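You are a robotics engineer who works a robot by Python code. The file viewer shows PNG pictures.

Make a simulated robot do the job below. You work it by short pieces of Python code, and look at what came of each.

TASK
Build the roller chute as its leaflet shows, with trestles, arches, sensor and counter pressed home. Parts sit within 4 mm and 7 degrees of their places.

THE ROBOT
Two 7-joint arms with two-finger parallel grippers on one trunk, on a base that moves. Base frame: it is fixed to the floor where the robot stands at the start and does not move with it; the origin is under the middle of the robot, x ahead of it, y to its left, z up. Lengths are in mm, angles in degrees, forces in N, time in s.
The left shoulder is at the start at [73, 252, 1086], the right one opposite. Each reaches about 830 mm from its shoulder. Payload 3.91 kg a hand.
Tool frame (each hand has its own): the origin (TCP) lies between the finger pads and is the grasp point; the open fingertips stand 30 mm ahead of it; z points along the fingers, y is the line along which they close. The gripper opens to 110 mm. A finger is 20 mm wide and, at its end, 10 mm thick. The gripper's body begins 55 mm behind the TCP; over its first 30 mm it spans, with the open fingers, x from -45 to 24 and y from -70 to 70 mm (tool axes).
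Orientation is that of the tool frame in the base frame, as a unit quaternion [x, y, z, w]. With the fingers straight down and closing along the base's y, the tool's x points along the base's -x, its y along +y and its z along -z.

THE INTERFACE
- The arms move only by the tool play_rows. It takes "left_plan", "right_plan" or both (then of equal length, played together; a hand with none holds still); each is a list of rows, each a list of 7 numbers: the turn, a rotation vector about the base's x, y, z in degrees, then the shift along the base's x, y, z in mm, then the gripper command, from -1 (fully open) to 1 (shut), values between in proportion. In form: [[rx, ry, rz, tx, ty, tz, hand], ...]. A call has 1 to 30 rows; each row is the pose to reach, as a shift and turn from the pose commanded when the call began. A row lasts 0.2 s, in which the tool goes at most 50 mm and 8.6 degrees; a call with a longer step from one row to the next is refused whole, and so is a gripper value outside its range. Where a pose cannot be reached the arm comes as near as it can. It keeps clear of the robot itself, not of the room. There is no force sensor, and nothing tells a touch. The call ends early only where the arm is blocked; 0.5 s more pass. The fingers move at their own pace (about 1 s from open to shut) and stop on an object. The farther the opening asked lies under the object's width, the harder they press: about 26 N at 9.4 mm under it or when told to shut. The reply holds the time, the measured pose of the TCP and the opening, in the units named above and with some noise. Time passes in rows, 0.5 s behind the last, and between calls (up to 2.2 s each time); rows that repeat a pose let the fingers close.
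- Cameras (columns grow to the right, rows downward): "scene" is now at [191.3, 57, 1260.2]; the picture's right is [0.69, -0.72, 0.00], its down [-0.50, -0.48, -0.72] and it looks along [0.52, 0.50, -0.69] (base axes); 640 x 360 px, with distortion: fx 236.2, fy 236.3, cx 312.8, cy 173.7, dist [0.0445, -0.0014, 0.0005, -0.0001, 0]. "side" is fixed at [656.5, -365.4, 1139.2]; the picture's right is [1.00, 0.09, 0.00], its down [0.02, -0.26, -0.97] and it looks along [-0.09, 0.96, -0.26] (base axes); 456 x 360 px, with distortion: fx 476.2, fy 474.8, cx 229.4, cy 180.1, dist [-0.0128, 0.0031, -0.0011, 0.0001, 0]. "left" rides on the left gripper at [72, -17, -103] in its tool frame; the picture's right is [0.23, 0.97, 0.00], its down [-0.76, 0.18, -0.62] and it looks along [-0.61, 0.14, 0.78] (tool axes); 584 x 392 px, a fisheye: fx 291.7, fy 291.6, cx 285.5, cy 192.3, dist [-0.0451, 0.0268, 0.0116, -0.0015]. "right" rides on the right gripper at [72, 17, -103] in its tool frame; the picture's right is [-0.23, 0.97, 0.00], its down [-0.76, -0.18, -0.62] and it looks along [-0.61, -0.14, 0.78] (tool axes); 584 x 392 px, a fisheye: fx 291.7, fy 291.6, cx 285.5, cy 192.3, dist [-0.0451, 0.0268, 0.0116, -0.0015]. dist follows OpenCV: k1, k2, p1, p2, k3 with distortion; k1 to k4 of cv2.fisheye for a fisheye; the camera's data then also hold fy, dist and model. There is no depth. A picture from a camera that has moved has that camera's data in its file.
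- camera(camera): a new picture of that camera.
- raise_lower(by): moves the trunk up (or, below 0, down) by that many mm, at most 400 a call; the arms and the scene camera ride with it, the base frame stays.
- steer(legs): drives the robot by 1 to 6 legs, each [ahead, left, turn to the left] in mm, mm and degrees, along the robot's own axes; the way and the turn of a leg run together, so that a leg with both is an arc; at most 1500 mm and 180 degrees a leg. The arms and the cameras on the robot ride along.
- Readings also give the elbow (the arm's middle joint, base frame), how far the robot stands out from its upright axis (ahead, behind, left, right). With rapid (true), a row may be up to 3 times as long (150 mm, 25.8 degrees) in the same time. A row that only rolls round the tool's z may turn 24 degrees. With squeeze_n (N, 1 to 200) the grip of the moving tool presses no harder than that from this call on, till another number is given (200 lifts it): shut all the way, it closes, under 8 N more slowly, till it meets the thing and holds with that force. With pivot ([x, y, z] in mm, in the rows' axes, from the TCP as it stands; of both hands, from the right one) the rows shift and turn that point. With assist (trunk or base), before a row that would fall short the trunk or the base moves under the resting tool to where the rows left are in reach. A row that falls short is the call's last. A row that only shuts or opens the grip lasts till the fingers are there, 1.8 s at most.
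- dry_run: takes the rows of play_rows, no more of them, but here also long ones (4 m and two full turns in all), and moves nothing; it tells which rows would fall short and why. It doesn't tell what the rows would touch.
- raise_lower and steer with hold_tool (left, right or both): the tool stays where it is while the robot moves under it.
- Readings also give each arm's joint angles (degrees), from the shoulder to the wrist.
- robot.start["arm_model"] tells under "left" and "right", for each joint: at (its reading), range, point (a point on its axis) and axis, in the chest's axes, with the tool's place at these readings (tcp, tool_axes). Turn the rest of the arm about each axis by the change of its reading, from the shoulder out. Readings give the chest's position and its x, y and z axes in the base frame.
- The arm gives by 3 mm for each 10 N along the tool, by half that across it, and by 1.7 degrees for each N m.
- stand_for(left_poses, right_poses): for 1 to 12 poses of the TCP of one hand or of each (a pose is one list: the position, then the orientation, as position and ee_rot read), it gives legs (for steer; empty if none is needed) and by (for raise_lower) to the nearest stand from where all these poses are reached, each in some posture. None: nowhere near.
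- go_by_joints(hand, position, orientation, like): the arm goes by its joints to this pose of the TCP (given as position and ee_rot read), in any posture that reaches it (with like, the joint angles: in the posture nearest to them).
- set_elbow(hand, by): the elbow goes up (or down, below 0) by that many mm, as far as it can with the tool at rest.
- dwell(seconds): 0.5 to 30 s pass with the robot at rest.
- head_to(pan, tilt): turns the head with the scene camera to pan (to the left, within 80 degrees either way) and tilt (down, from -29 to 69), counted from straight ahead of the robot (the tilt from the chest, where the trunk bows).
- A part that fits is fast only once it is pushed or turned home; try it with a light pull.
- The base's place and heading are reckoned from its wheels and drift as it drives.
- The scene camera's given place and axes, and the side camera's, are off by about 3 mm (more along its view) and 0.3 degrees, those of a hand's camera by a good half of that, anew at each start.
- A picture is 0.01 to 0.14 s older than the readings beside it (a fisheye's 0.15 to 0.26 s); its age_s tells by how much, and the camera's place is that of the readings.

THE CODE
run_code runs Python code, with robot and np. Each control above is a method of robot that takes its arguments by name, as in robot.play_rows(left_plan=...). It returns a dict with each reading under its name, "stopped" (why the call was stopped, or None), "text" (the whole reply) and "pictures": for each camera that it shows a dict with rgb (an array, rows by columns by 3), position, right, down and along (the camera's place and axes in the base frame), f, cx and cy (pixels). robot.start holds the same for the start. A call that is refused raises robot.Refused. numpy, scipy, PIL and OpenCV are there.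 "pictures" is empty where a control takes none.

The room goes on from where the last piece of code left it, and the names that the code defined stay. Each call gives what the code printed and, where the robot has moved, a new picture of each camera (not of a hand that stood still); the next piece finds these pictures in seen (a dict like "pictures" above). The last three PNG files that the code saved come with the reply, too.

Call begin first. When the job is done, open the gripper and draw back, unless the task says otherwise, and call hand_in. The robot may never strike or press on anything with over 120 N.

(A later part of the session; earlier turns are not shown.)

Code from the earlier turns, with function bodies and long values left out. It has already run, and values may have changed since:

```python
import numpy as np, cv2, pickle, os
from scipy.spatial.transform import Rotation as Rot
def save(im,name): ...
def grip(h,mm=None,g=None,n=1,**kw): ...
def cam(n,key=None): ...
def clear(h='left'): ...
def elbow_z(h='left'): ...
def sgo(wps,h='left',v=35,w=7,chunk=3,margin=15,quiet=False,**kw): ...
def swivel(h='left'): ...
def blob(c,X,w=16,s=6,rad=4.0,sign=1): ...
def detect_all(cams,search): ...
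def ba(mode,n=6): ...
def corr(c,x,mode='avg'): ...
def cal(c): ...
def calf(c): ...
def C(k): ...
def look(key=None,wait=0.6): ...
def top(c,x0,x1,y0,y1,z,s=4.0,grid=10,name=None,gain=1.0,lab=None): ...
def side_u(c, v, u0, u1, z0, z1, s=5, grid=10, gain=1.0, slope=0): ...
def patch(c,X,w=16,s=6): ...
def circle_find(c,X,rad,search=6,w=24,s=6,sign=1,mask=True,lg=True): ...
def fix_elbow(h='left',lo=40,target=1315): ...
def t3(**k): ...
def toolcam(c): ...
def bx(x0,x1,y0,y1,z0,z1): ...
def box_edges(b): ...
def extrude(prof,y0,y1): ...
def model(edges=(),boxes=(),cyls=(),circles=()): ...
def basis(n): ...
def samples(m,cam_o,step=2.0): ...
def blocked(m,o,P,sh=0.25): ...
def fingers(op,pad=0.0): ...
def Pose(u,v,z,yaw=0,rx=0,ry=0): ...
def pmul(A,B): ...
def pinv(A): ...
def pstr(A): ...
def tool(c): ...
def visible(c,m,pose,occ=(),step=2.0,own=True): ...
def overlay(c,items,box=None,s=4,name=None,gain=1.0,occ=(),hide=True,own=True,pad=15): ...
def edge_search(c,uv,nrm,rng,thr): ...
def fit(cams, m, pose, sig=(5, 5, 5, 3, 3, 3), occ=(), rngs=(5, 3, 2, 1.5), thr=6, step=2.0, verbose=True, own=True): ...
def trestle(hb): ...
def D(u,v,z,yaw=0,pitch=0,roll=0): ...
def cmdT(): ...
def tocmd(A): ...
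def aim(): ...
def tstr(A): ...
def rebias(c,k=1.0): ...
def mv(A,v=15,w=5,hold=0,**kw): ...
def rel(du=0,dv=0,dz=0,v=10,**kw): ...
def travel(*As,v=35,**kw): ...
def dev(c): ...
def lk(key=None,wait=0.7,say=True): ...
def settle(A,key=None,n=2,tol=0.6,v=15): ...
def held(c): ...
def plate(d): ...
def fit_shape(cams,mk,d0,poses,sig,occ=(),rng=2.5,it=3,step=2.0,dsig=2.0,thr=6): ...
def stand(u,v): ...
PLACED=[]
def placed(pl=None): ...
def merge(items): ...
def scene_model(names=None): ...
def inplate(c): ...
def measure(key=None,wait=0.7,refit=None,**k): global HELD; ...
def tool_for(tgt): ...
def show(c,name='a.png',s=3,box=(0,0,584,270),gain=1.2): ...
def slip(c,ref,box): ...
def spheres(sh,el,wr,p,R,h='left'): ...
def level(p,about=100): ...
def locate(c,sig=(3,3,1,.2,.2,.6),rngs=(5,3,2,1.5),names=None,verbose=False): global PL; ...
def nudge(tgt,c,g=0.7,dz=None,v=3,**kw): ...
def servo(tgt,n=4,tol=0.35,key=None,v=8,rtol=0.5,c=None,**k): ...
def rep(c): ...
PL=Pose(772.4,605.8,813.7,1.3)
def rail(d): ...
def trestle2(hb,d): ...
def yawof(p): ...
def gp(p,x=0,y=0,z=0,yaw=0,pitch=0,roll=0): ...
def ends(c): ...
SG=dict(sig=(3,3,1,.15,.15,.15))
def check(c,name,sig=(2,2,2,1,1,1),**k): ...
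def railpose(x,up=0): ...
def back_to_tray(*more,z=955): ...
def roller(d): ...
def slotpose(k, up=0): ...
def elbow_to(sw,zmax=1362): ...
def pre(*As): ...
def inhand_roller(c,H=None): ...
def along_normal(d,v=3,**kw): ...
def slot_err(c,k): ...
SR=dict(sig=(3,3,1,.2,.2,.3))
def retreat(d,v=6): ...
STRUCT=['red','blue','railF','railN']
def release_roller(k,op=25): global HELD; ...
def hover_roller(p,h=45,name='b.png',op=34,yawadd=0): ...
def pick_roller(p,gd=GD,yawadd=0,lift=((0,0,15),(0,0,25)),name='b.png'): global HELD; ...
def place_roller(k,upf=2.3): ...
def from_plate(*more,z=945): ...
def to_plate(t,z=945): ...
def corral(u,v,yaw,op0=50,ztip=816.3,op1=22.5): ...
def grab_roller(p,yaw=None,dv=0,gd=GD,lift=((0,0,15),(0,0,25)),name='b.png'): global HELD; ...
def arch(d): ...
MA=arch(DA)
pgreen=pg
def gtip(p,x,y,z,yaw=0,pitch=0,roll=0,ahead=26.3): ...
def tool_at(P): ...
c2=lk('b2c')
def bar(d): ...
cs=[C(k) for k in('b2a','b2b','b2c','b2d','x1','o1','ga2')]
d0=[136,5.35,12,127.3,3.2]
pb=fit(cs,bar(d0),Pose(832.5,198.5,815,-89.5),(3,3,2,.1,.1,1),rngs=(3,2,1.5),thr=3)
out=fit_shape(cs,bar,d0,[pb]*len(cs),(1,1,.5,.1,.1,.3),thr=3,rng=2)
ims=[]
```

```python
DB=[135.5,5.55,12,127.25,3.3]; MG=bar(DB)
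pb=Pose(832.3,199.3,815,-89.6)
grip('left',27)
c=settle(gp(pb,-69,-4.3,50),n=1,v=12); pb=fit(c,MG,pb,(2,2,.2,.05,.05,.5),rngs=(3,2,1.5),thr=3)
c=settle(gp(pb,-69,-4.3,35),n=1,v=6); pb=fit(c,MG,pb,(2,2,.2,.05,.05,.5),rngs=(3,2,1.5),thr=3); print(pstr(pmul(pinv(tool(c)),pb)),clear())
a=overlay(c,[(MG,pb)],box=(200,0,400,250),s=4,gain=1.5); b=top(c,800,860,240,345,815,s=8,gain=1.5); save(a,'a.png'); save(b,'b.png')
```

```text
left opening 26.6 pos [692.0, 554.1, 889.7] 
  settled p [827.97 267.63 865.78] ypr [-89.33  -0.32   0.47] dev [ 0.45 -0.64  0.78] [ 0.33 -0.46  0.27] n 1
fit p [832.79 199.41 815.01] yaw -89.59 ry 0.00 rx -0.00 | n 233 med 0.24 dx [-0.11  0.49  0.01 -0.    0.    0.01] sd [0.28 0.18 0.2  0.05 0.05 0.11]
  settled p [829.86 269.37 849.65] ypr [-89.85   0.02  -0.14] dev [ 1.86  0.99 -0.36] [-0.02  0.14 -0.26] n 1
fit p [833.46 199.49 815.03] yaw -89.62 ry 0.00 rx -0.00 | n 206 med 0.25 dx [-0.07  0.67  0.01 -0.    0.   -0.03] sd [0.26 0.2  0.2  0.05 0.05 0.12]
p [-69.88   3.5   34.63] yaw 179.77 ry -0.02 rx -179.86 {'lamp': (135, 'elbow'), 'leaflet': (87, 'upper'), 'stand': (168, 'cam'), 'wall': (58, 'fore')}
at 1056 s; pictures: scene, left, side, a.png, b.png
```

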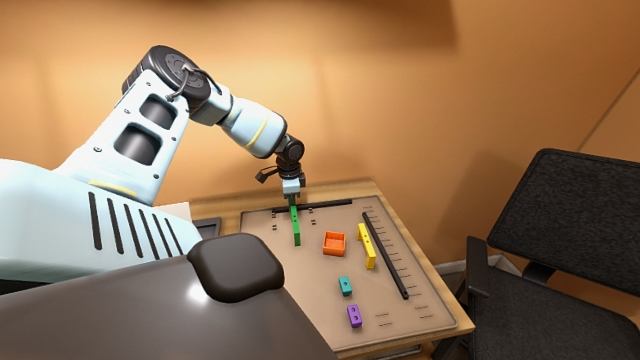

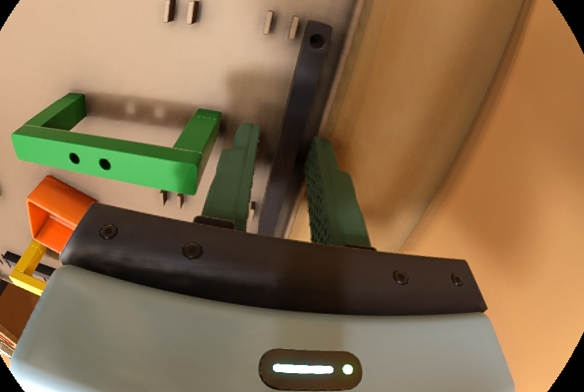

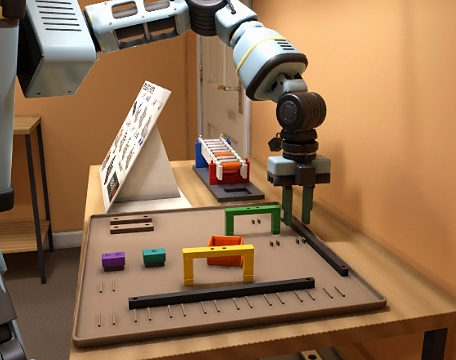

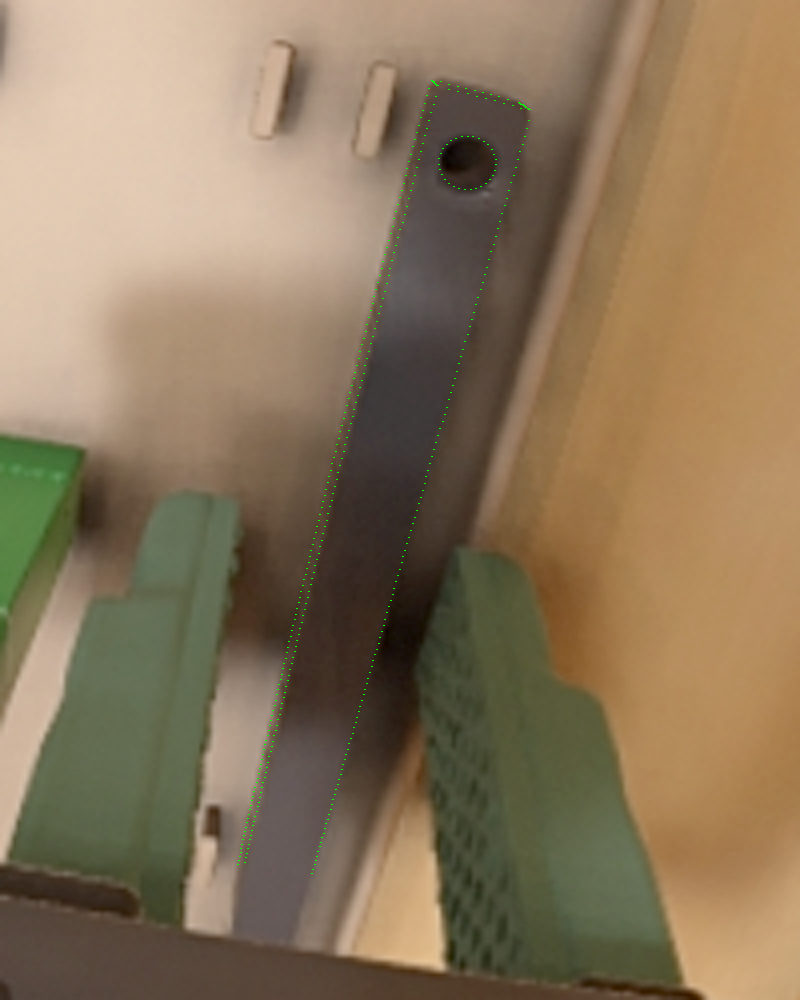

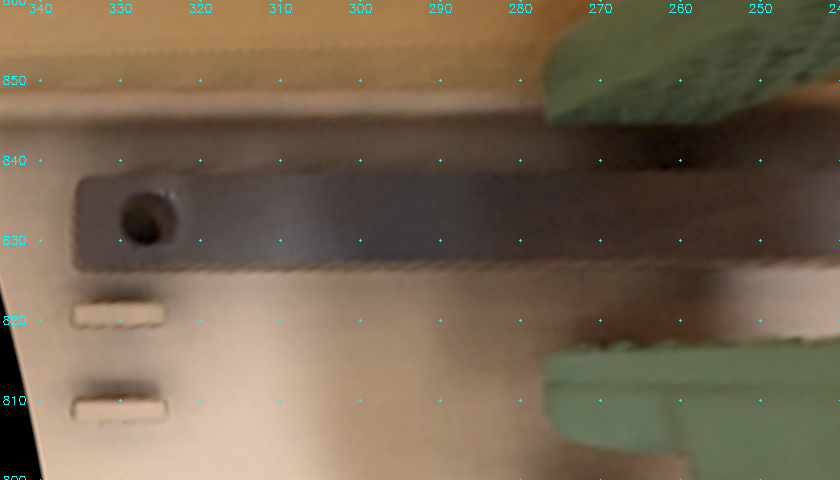

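```python
c=settle(gp(pb,-69,-4.2,30),n=0,v=3); rel(dz=-(c['P'][2]-842.5),v=1.5); c=lk(); pb=fit(c,MG,pb,(2,2,.2,.05,.05,.5),rngs=(3,2,1.5),thr=3); print(pstr(pmul(pinv(tool(c)),pb)))
for o in(21,17.5,14,10.8): grip('left',o,n=2)
c=lk(); pb2=fit(c,MG,pmul(pb,Pose(0,-4,0)),(2,3,.2,.05,.05,1),rngs=(5,3,2,1.5),thr=3); print(pstr(pmul(pinv(tool(c)),pb2)))
a=overlay(c,[(MG,pb2)],box=(200,0,400,250),s=4,gain=1.5); b=top(c,800,860,240,345,815,s=8,gain=1.5); save(a,'a.png'); save(b,'b.png')
```

```text
settled p [829.22 267.85 844.71] ypr [-89.89   0.07  -0.17] dev [ 0.42 -0.61 -0.32] [-0.08  0.16 -0.27] n 0
  tool p [829.05 267.21 843.15] ypr [-89.86  -0.02  -0.09] dev [ 0.04 -0.95  0.49] [ 0.05  0.01 -0.11] open 26.6
fit p [832.76 198.8  815.04] yaw -89.67 ry 0.01 rx -0.01 | n 207 med 0.24 dx [ 0.69 -0.71  0.01 -0.    0.   -0.05] sd [0.23 0.19 0.2  0.05 0.05 0.11]
p [-68.42   3.59  28.09] yaw 179.81 ry 0.01 rx -179.91
left opening 21.6 pos [698.0, 521.7, 842.4] 
left opening 18.0 pos [697.6, 521.7, 842.3] 
left opening 14.3 pos [697.9, 521.7, 842.4] 
left opening 11.6 pos [698.1, 521.8, 842.4] 
  tool p [829.27 268.54 843.21] ypr [-89.78  -0.12   0.14] dev [0.25 0.38 0.55] [ 0.16 -0.22 -0.03] open 11.6
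fit p [830.61 199.55 815.05] yaw -89.01 ry 0.01 rx -0.01 | n 131 med 0.27 dx [-0.77  1.86  0.02 -0.    0.    0.66] sd [0.24 0.32 0.2  0.05 0.05 0.17]
p [-69.06   1.01  28.01] yaw 179.23 ry 0.11 rx 179.85
at 1063 s; pictures: scene, left, side, a.png, b.png
```

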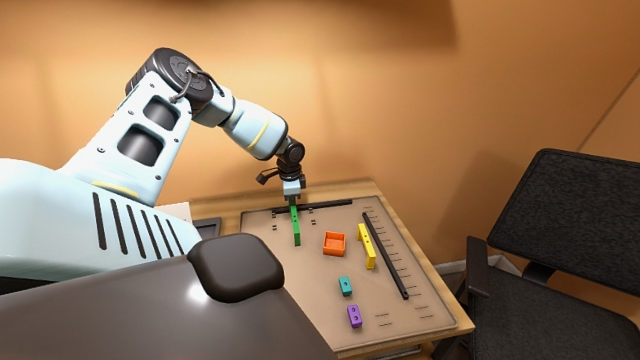

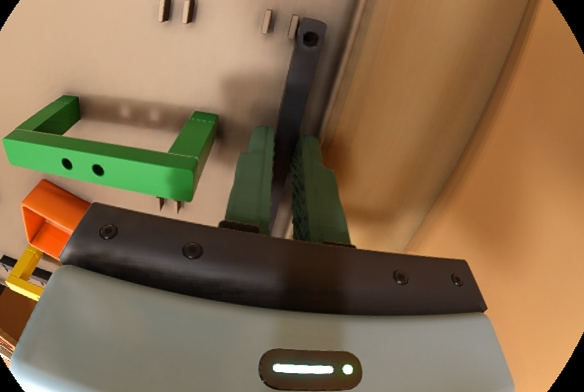

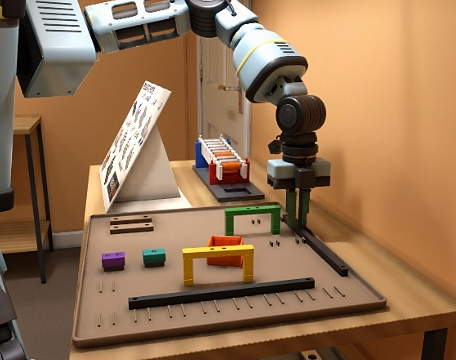

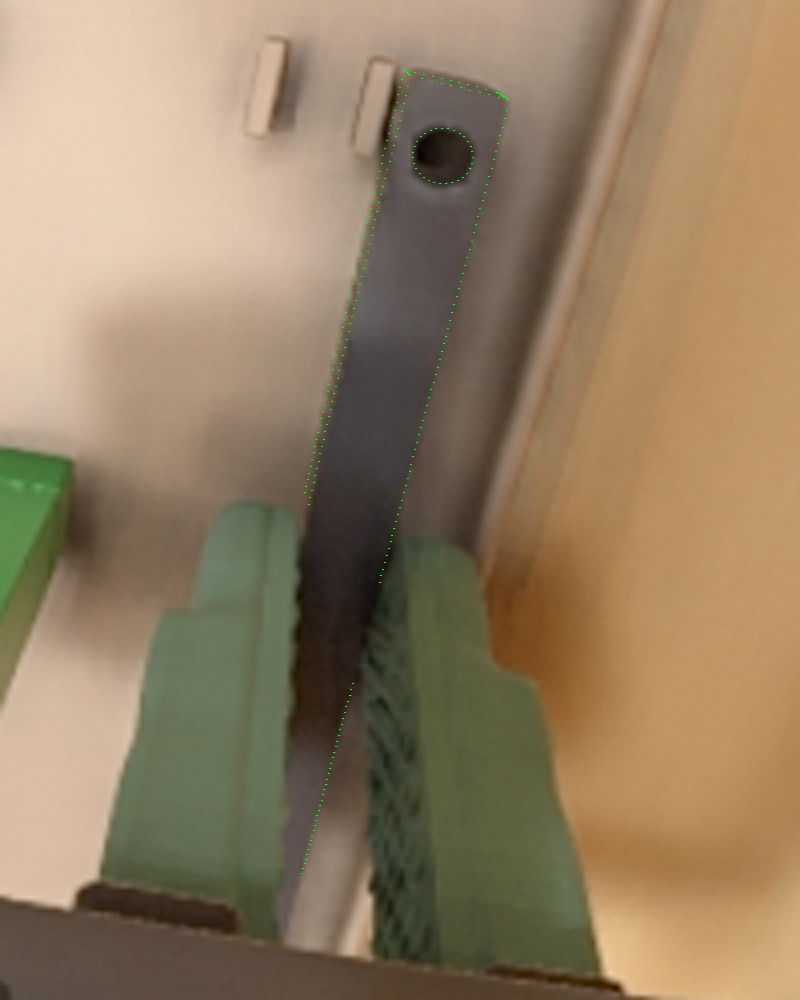

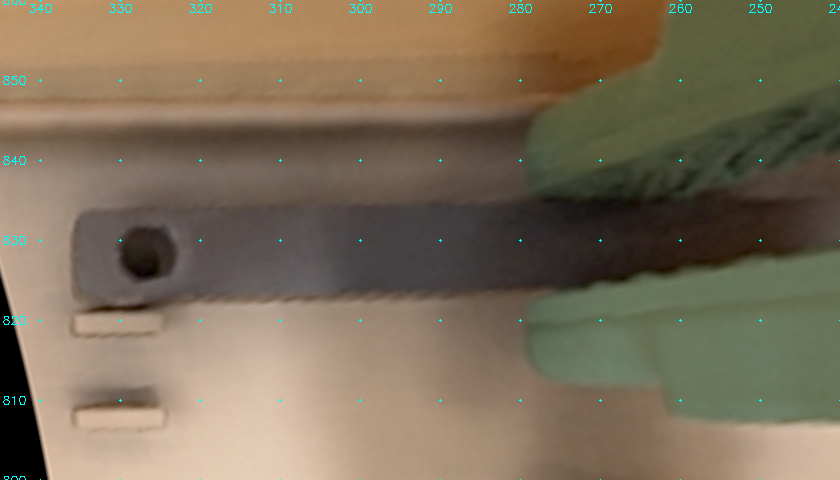

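```python
grip('left',5,n=2); rel(du=-1.7,v=1); c=lk(); pb2=fit(c,MG,pmul(pb2,Pose(0,-1.5,0)),(2,3,.2,.05,.05,1),rngs=(4,3,2,1.5),thr=3); print(pstr(pmul(pinv(tool(c)),pb2)))
a=overlay(c,[(MG,pb2)],box=(200,0,400,250),s=4,gain=1.5); b=top(c,800,860,240,345,812.5,s=10,gain=1.5); save(a,'a.png'); save(b,'b.png')
```

```text
left opening 10.3 pos [697.8, 521.8, 843.4] 
  tool p [828.55 268.52 844.07] ypr [-89.81  -0.03   0.23] dev [1.24 0.36 1.41] [ 0.06 -0.31 -0.05] open 10.3
fit p [828.74 199.41 815.07] yaw -90.10 ry 0.01 rx -0.01 | n 125 med 0.25 dx [ 0.11 -0.37  0.02 -0.    0.   -1.09] sd [0.24 0.34 0.2  0.05 0.05 0.19]
p [-69.12  -0.16  28.97] yaw -179.71 ry 0.02 rx 179.77
at 1065 s; pictures: scene, side, a.png, b.png
```

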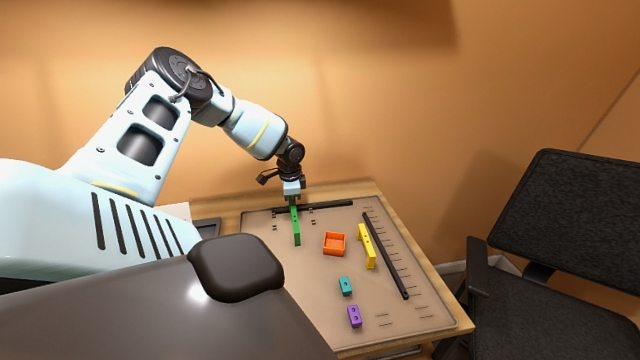

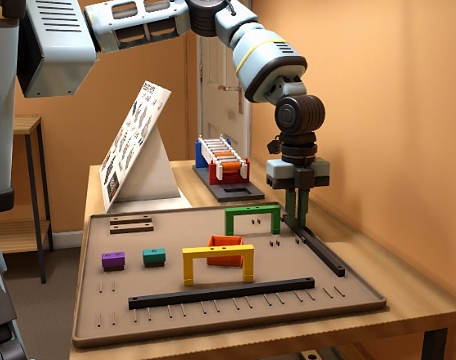

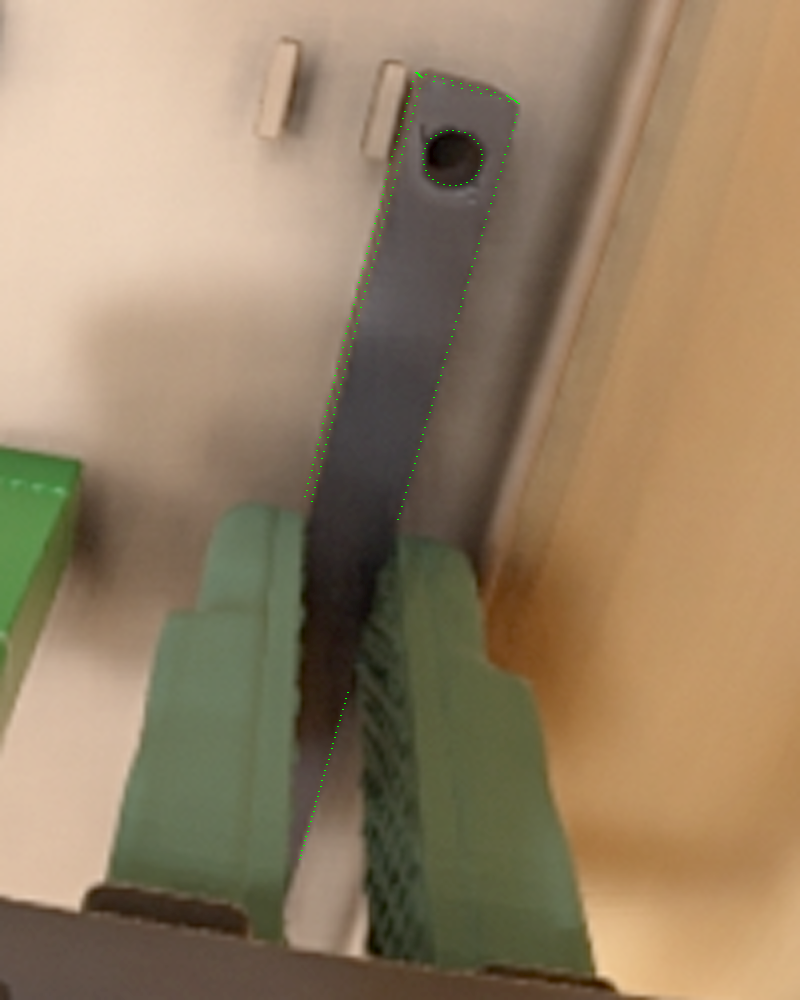

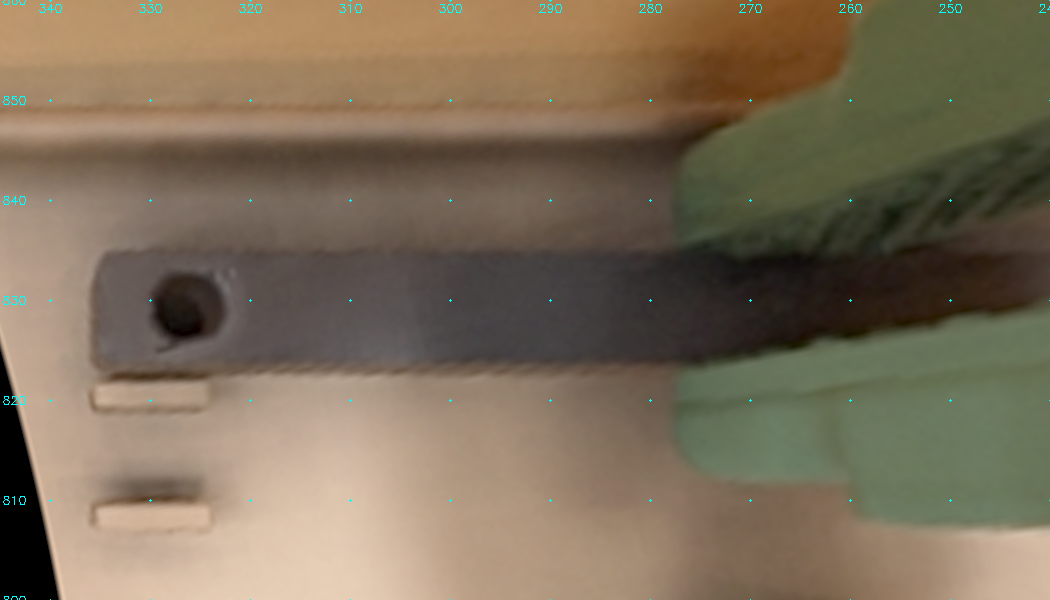

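```python
grip('left',12.3,n=3); c=lk(); 
for i in range(3):
    rel(dz=-2,v=1); c=lk(); pb3=fit(c,MG,pb2,(1,1,.2,.05,.05,.5),rngs=(2,1.5),thr=3,verbose=False); print(pstr(pmul(pinv(tool(c)),pb3)))
    if dev(c)[0][2]>2.8: print('held up'); break
overlay(c,[(MG,pb3)],box=(200,0,400,250),s=4,gain=1.5,name='a.png')
```

```text
left opening 11.9 pos [696.3, 522.2, 843.2] 
  tool p [827.61 268.81 842.65] ypr [-89.74  -0.1   -0.01] dev [ 0.3   0.65 -0.01] [ 0.13 -0.07  0.01] open 11.8
  tool p [826.05 268.68 840.6 ] ypr [-89.8   -0.04  -0.07] dev [-1.26  0.53 -0.06] [ 0.07 -0.01 -0.05] open 11.8
p [-68.66   2.63  25.47] yaw -179.71 ry 0.03 rx -179.94
  tool p [827.14 268.43 838.97] ypr [-89.75  -0.07  -0.03] dev [-0.18  0.27  0.31] [ 0.1  -0.06  0.  ] open 11.8
p [-68.87   0.63  23.83] yaw -179.58 ry 0.06 rx -179.98
  tool p [827.44 269.11 835.89] ypr [-89.76  -0.17  -0.07] dev [ 0.13  0.95 -0.77] [ 0.2  -0.02 -0.01] open 11.8
p [-69.17   0.44  20.62] yaw -179.54 ry 0.16 rx -179.94
at 1070 s; pictures: scene, left, side, a.png
```

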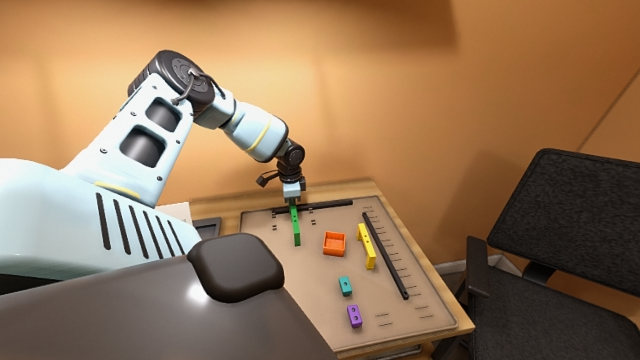

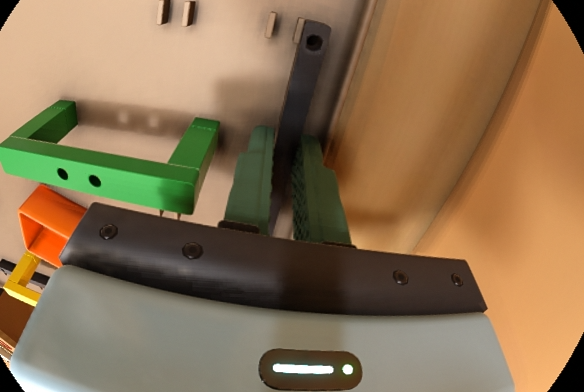

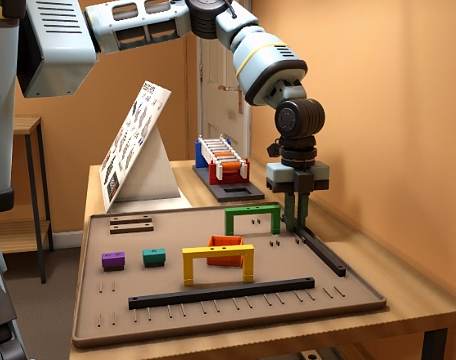

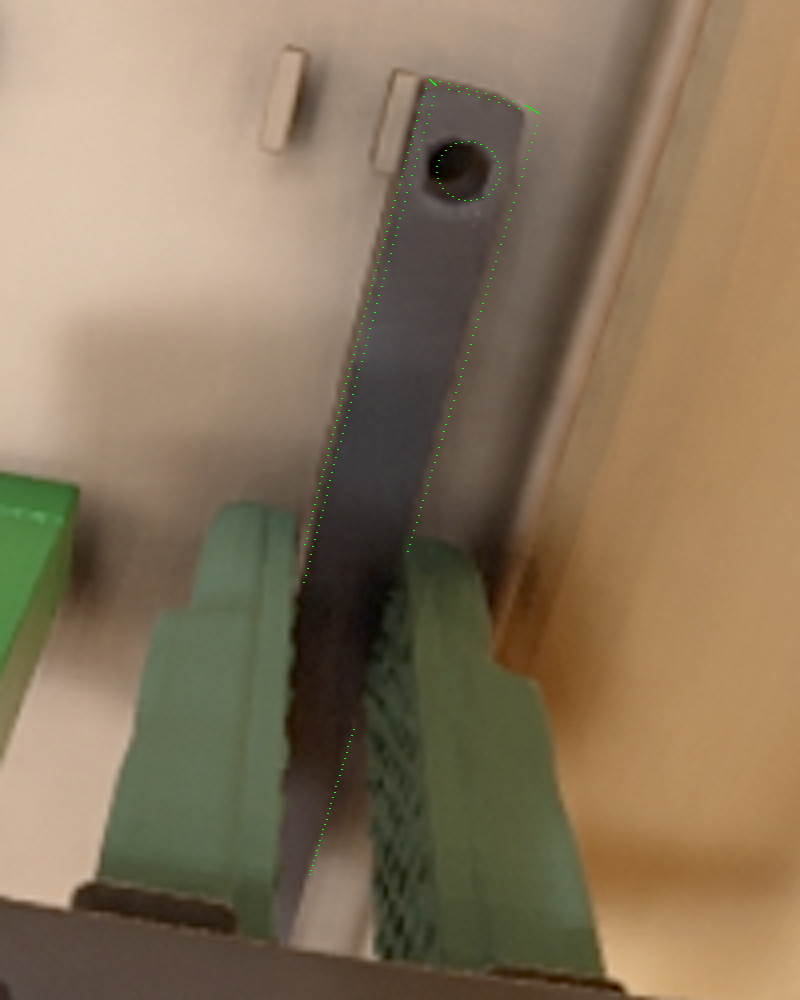

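```python
rel(du=0.4,dz=1.2,v=1); grip('left',g=1,n=2); c=lk()
HELD=(MG,(np.array([-69.1,0,22.3]),Rot.from_euler('ZYX',[180,0,180],degrees=True)))
rel(dz=6,v=2); rel(dz=22,v=6); c=lk('b2h')
ph=fit(c,MG,held(c)[1],(2,1,2,.5,2,1),rngs=(4,3,2,1.5),thr=3,step=1.2); HELD=(MG,pmul(pinv(tool(c)),ph)); print(pstr(HELD[1]))
overlay(c,[held(c)],box=(200,0,400,250),s=4,gain=1.5,name='a.png')
s_=calf(cam('side')); overlay(s_,[held(c)],box=(250,170,380,290),s=8,gain=1.3,name='b.png',hide=False)
```

```text
left opening 9.8 pos [695.9, 522.6, 838.6] 
  tool p [827.46 269.09 838.47] ypr [-89.71  -0.12  -0.02] dev [-0.25  0.94  0.61] [ 0.15 -0.07  0.05] open 9.8
  tool p [828.29 269.34 867.09] ypr [-89.79  -0.11   0.  ] dev [0.58 1.18 1.23] [ 0.14 -0.09 -0.03] open 9.8
fit p [828.58 199.85 844.28] yaw -89.87 ry 0.20 rx -0.01 | n 194 med 0.20 dx [ 0.43  0.03 -0.38 -0.02  0.1  -0.09] sd [0.19 0.37 1.6  0.44 0.83 0.19]
p [-69.53   0.03  22.68] yaw -179.91 ry -0.10 rx 179.98
at 1075 s; pictures: scene, left, side, a.png, b.png
```

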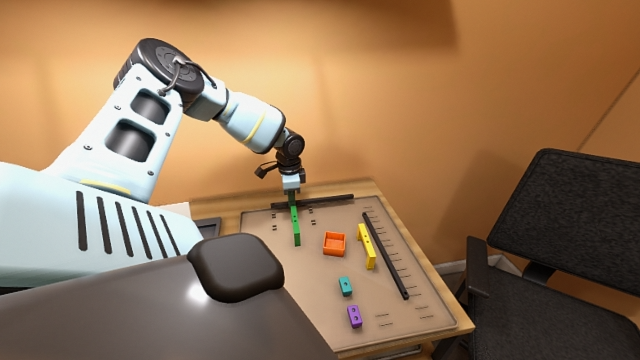

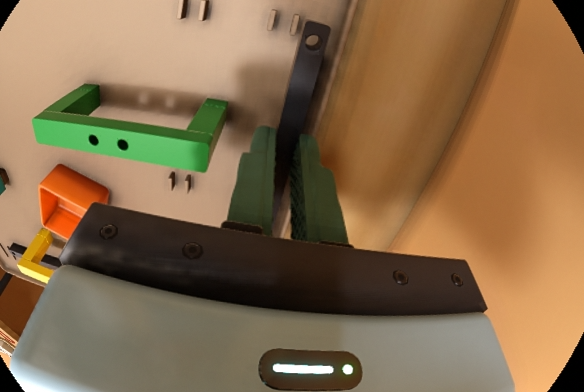

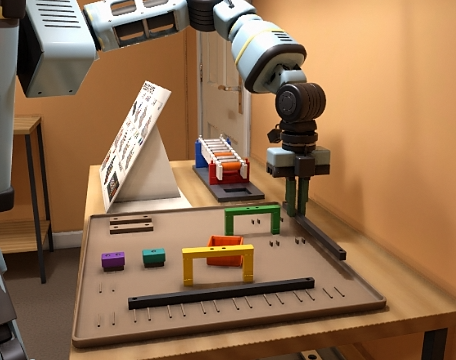

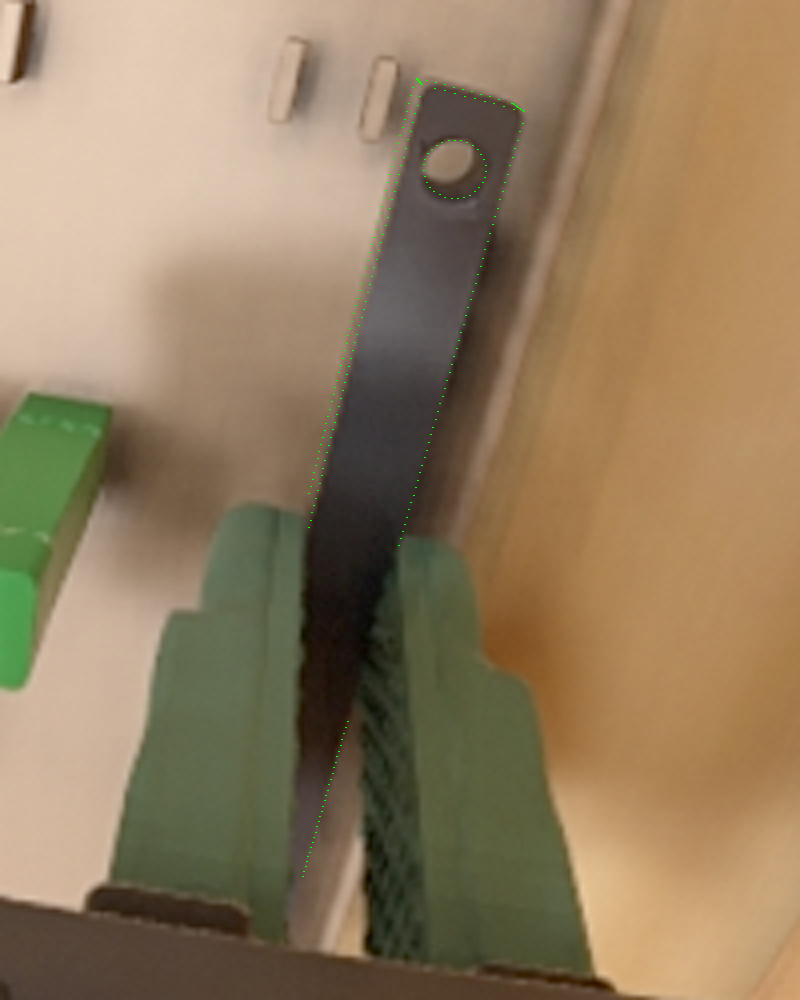

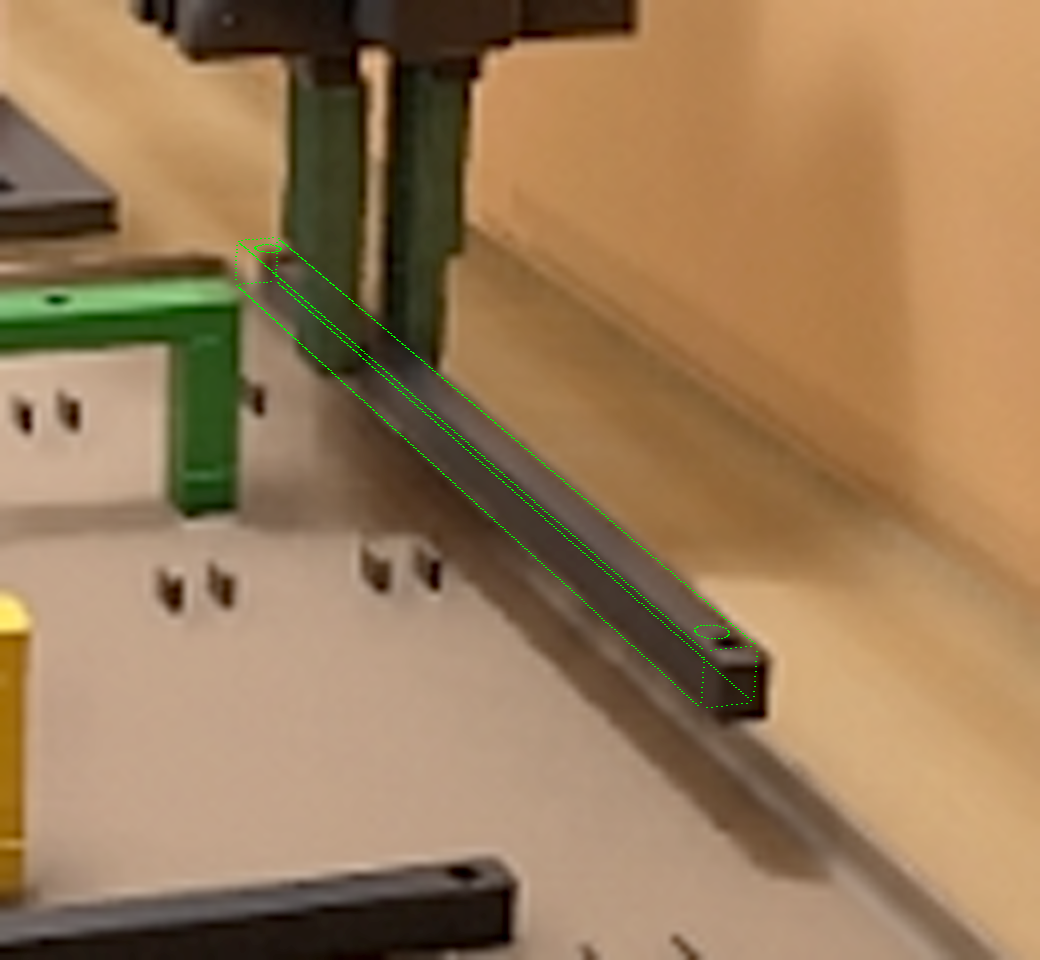

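```python
print(SR,SG,STRUCT,[ (n,pstr(p_)) for n,m,p_ in PLACED[:4]])
RP={n:p_ for n,m,p_ in PLACED}
def barpose(n,up=0,tilt=0):
    # tilt>0 raises the low end about the high hole
    return pmul(pmul(pmul(RP[n],Pose(-127.25,0,up)),Pose(0,0,0,0,0,-tilt)),Pose(127.25,0,12))
t=tool_for(barpose('railF',35)); print(tstr(t))
travel(D(822,275,930,-90),D(812,380,962,-90),D(803,600,965,-89,3),v=30); print(clear()); pre(t)
```

```text
{'sig': (3, 3, 1, 0.2, 0.2, 0.3), 'names': ['red', 'blue', 'railF', 'railN']} {'sig': (3, 3, 1, 0.15, 0.15, 0.15)} ['red', 'blue', 'railF', 'railN'] [('red', 'p [0. 0. 0.] yaw 0.00 ry 0.00 rx 0.00'), ('blue', 'p [  0.  194.8   0. ] yaw 0.00 ry 0.00 rx 0.00'), ('railF', 'p [31.8  93.9  69.65] yaw -90.00 ry 6.00 rx 0.00'), ('railN', 'p [-32.2   94.4   69.65] yaw -90.00 ry 6.00 rx 0.00')]
p [798.67 767.07 959.26] ypr [-88.3   -5.71  -0.18]
tcp [802.68 600.47 965.5 ] ypr [-88.86   2.8   -0.  ] err [-0.01  0.8   1.43] q [54.5, 130.0, -75.2, 101.0, 127.8, -51.2, -66.9] clear [('lamp', 55, 'elbow'), ('wall', 66, 'body')]
{'lamp': (74, 'elbow'), 'leaflet': (115, 'fore'), 'stand': (137, 'finger'), 'wall': (87, 'fore')}
  predicted {'lamp': (76, 'elbow'), 'leaflet': (105, 'fore'), 'stand': (134, 'finger'), 'wall': (88, 'body')} q [ 62. 131. -94.  86. 128. -53. -86.] err 0.4
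at 1082 s; pictures: scene, left, side
```

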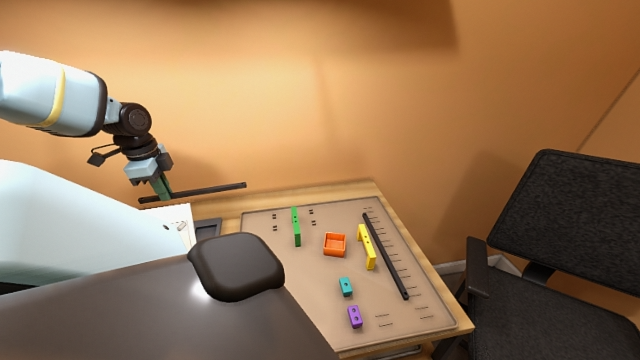

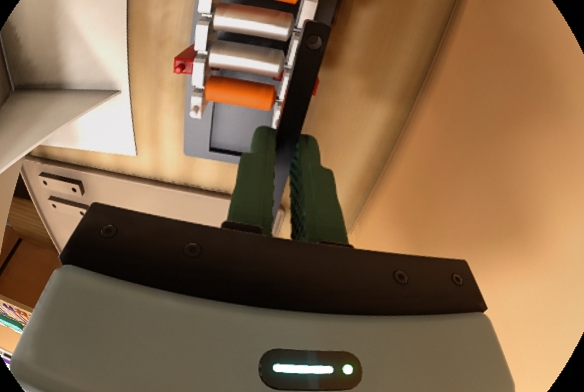

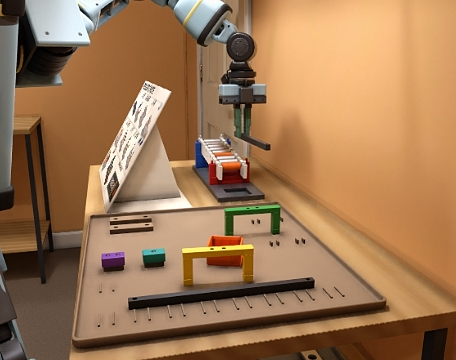

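```python
travel(D(800,700,968,-88.5,-4),t,v=25); c=measure('bf1',**SG); c=measure('bf1',**SG)
def barerr(c,n):
    d=pmul(pinv(RP[n]),inplate(c)); hi=d[1].apply([-127.25,0,-12])+d[0]-[-127.25,0,0]; lo=d[1].apply([127.25,0,-12])+d[0]-[127.25,0,0]
    print('   high hole',np.round(hi,2),' low hole',np.round(lo,2),'roll %.2f'%d[1].as_euler('ZYX',degrees=True)[2]); return hi,lo
barerr(c,'railF'); show(c,box=(100,0,440,250),s=4.5,gain=1.4)
```

```text
tcp [799.29 766.84 958.8 ] ypr [-88.36  -5.81  -0.26] err [0.93 0.1  0.48] q [61.6, 130.9, -93.8, 85.6, 128.1, -53.6, -86.6] clear [('lamp', 75, 'elbow')]
  part in plate: p [ 33.04  89.78 116.67] yaw -90.03 ry 5.84 rx -0.22 | plate [770.1 608.7 813.2] 1.62 | cmd z 958.3 open 9.8
  part in plate: p [ 33.06  89.75 117.06] yaw -90.01 ry 5.85 rx -0.20 | plate [770.  608.8 812.8] 1.6 | cmd z 958.3 open 9.8
   high hole [-0.8   1.23 35.26]  low hole [-0.8   1.21 35.91] roll -0.19
at 1087 s; pictures: scene, left, side, a.png
```

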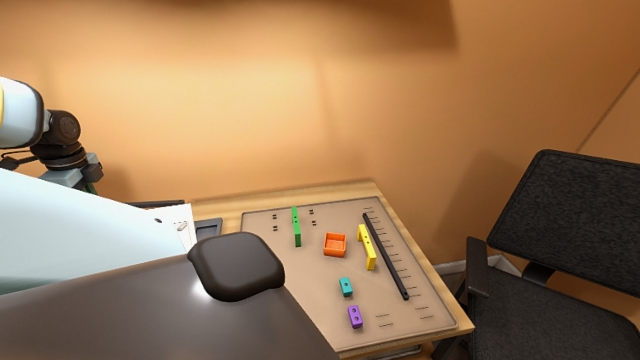

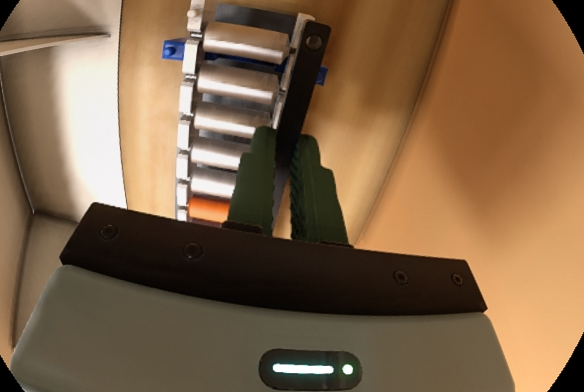

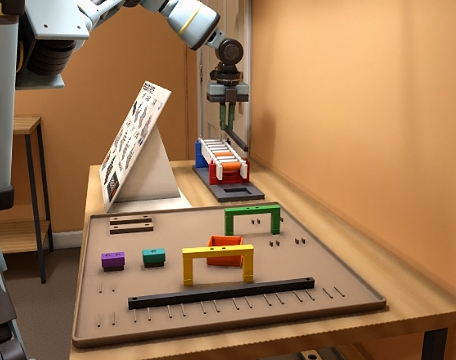

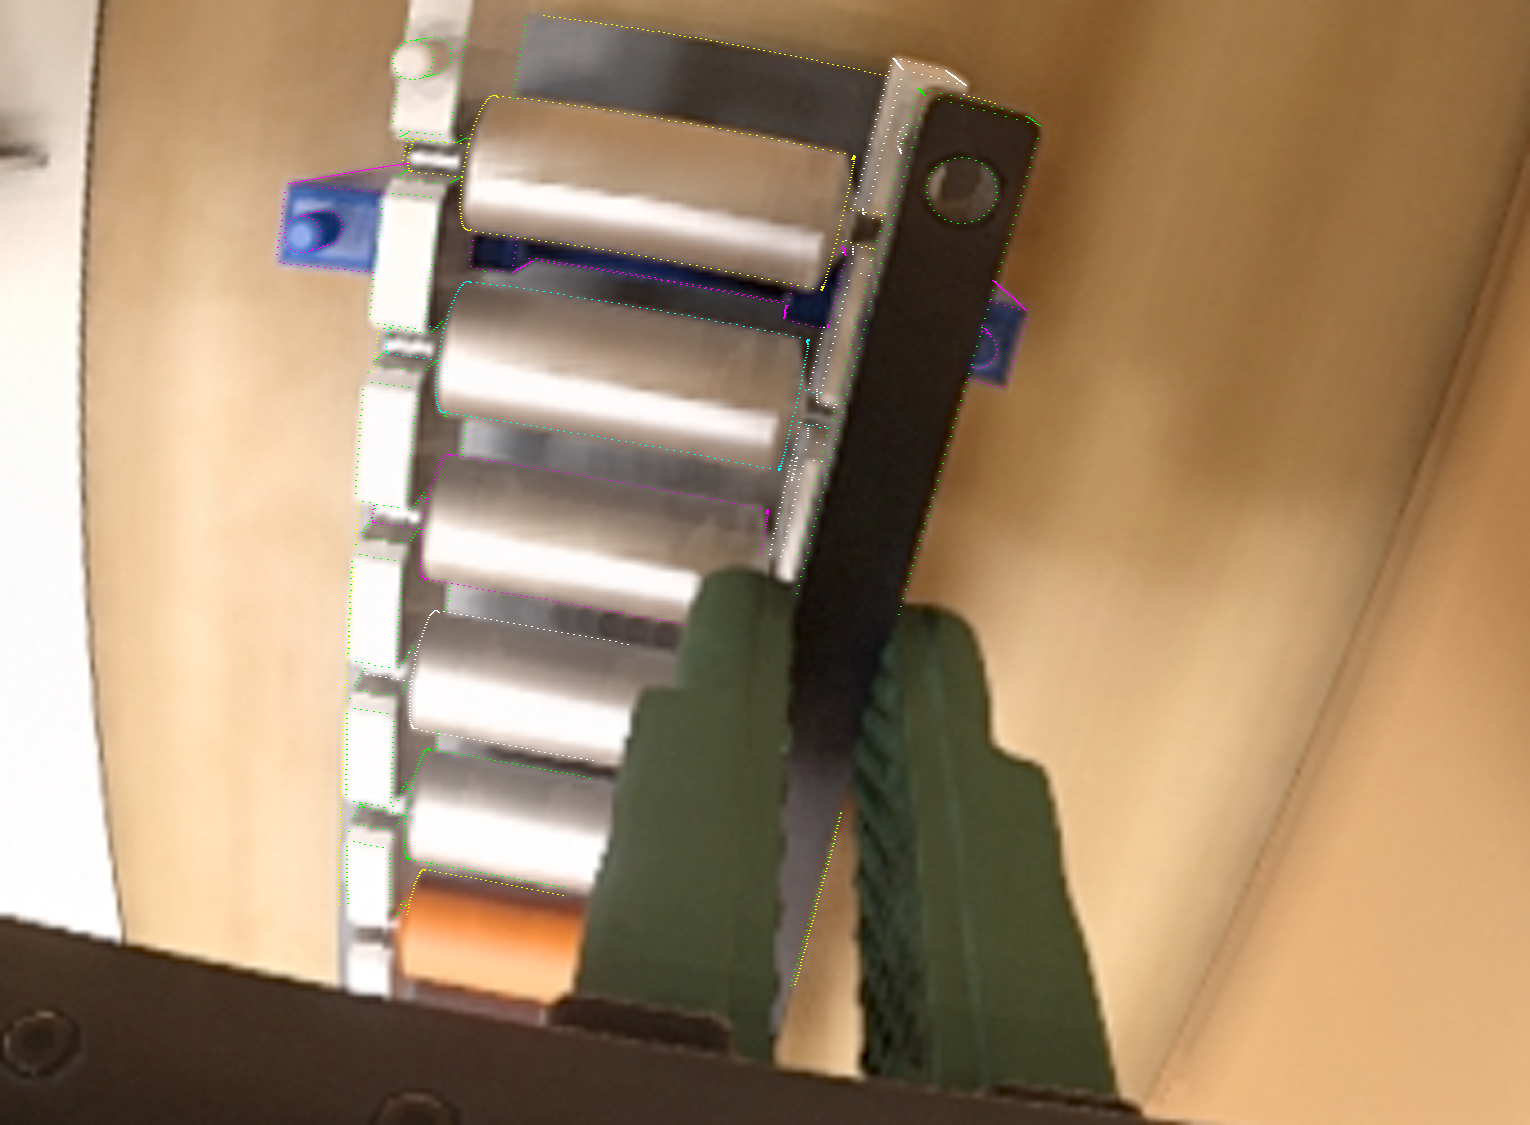

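```python
mv(tool_for(pmul(barpose('railF',22),Pose(0,11,0))),v=6); c=measure('bf2',**SG); r1=check(c,'railF',sig=(1.5,1,.3,.1,.1,.3),rngs=(2,1.5),step=1.2); r2=check(c,'railN',sig=(1.5,1,.3,.1,.1,.3),rngs=(2,1.5),step=1.2)
show(c,box=(230,0,370,130),s=9,gain=1.4); print(r1)
```

```text
part in plate: p [ 41.98  90.5  103.12] yaw -89.97 ry 6.26 rx 0.32 | plate [769.8 610.4 813.2] 1.64 | cmd z 944.9 open 9.8
   railF p [31.65 93.98 69.72] yaw -90.06 ry 6.02 rx -0.01 | off [-0.15  0.08  0.07]
   railN p [-32.4   94.01  69.59] yaw -90.06 ry 6.00 rx -0.02 | off [-0.2  -0.39 -0.06]
(array([31.65, 93.98, 69.72]), Rotation.from_matrix(array([[-0.  ,  1.  ,  0.  ],
                            [-0.99, -0.  , -0.1 ],
                            [-0.1 , -0.  ,  0.99]])))
at 1088 s; pictures: scene, left, side, a.png
```

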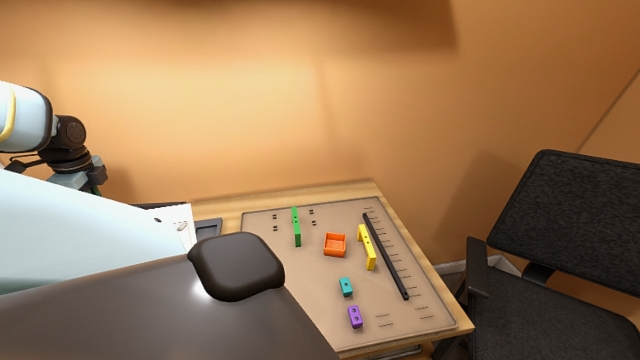

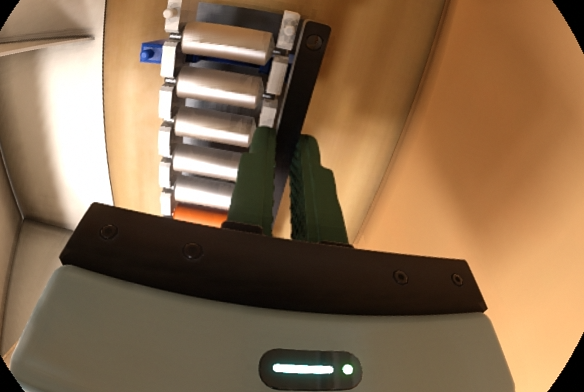

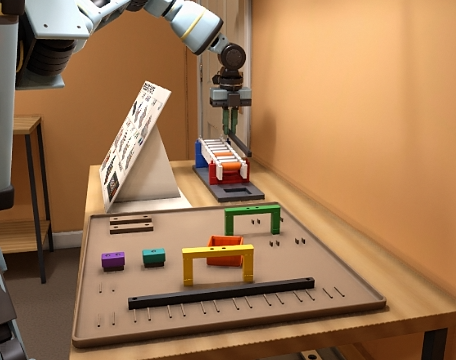

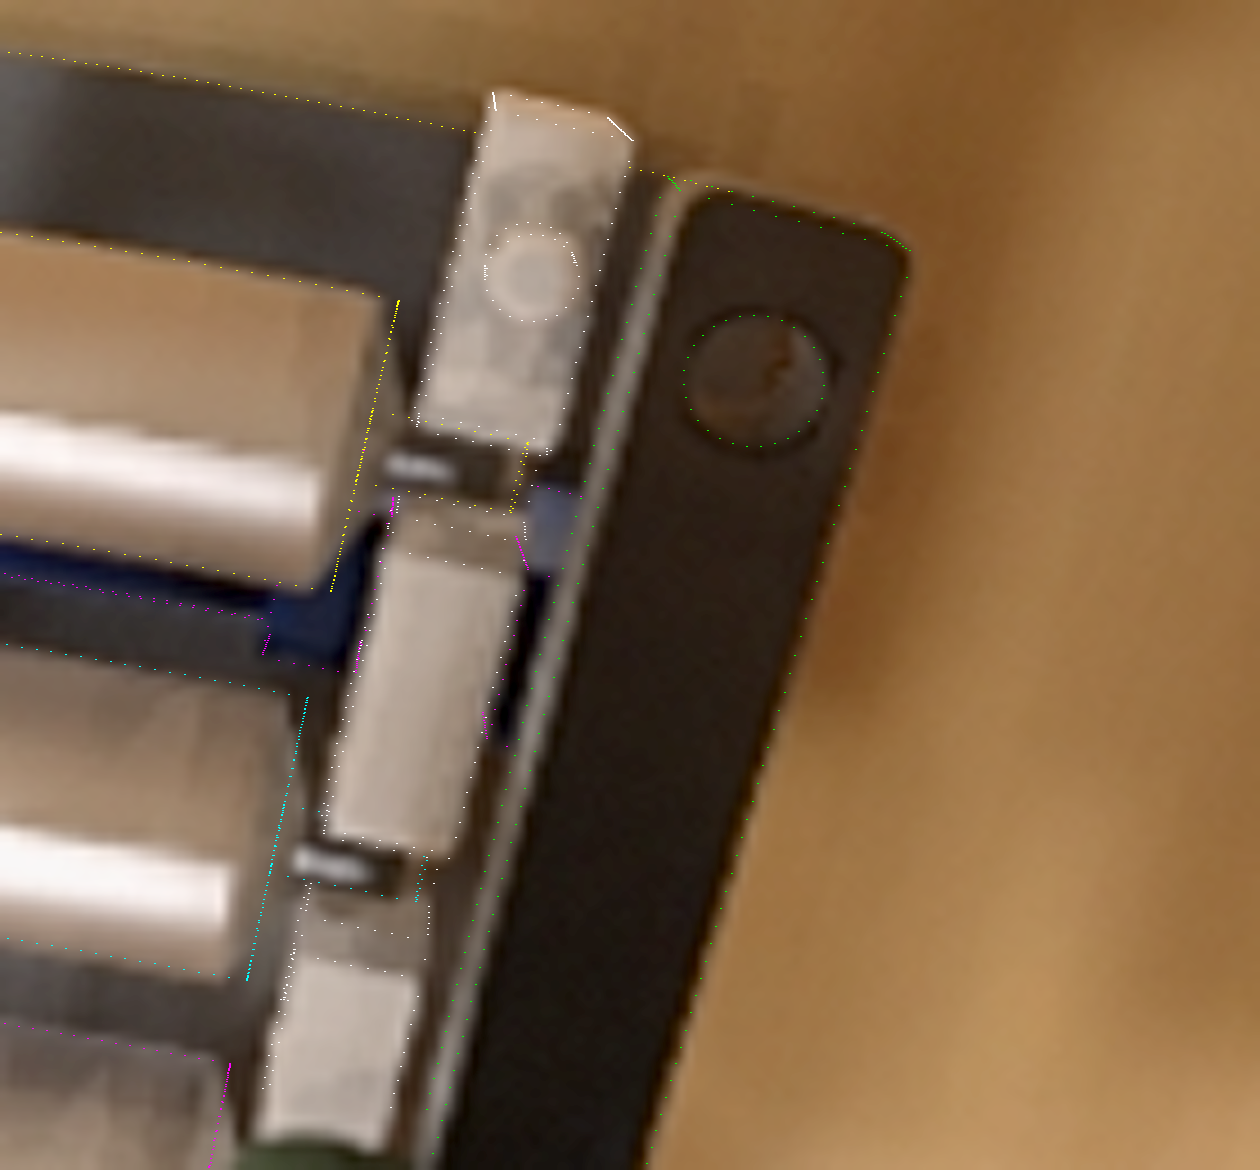

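```python
RP['railF']=r1; RP['railN']=r2
def corr(tgt,c,g=0.8,gr=0.8,v=3,gz=None,**kw):
    cur=held(c)[1]; want=pmul(PL,tgt); A=aim()
    Tt=pmul(want,pinv(HELD[1])); dp=Tt[0]-c['P']; dr=(Tt[1]*c['R'].inv()).as_rotvec()
    dp=dp*np.array([g,g,g if gz is None else gz])
    mv((A[0]+dp,Rot.from_rotvec(gr*dr)*A[1]),v=v,**kw)
tg=barpose('railF',12,0.6); mv(tool_for(tg),v=6)
for i in range(5):
    c=measure('bf3',**SG); hi,lo=barerr(c,'railF')
    if np.abs(hi[:2]).max()<0.3 and abs(lo[1])<0.35 and abs(hi[2]-12)<1.2: break
    corr(tg,c)
show(c,box=(230,0,370,130),s=9,gain=1.6)
```

```text
Traceback (most recent call last):
  File "code31", line 12, in look
    def look(key=None,wait=0.6): return cal(shot(key,wait))
                                        ~~~^^^^^^^^^^^^^^^^
  File "code31", line 4, in cal
    c2=corr(c,XC,'avg')
  File "code133", line 3, in corr
    cur=held(c)[1]; want=pmul(PL,tgt); A=aim()
        ~~~~^^^
  File "code43", line 4, in held
    def held(c): return (HELD[0],pmul(tool(c),HELD[1]))
                                      ~~~~^^^
IndexError: only integers, slices (`:`), ellipsis (`...`), numpy.newaxis (`None`) and integer or boolean arrays are valid indices
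at 1090 s; pictures: scene, left, side
```

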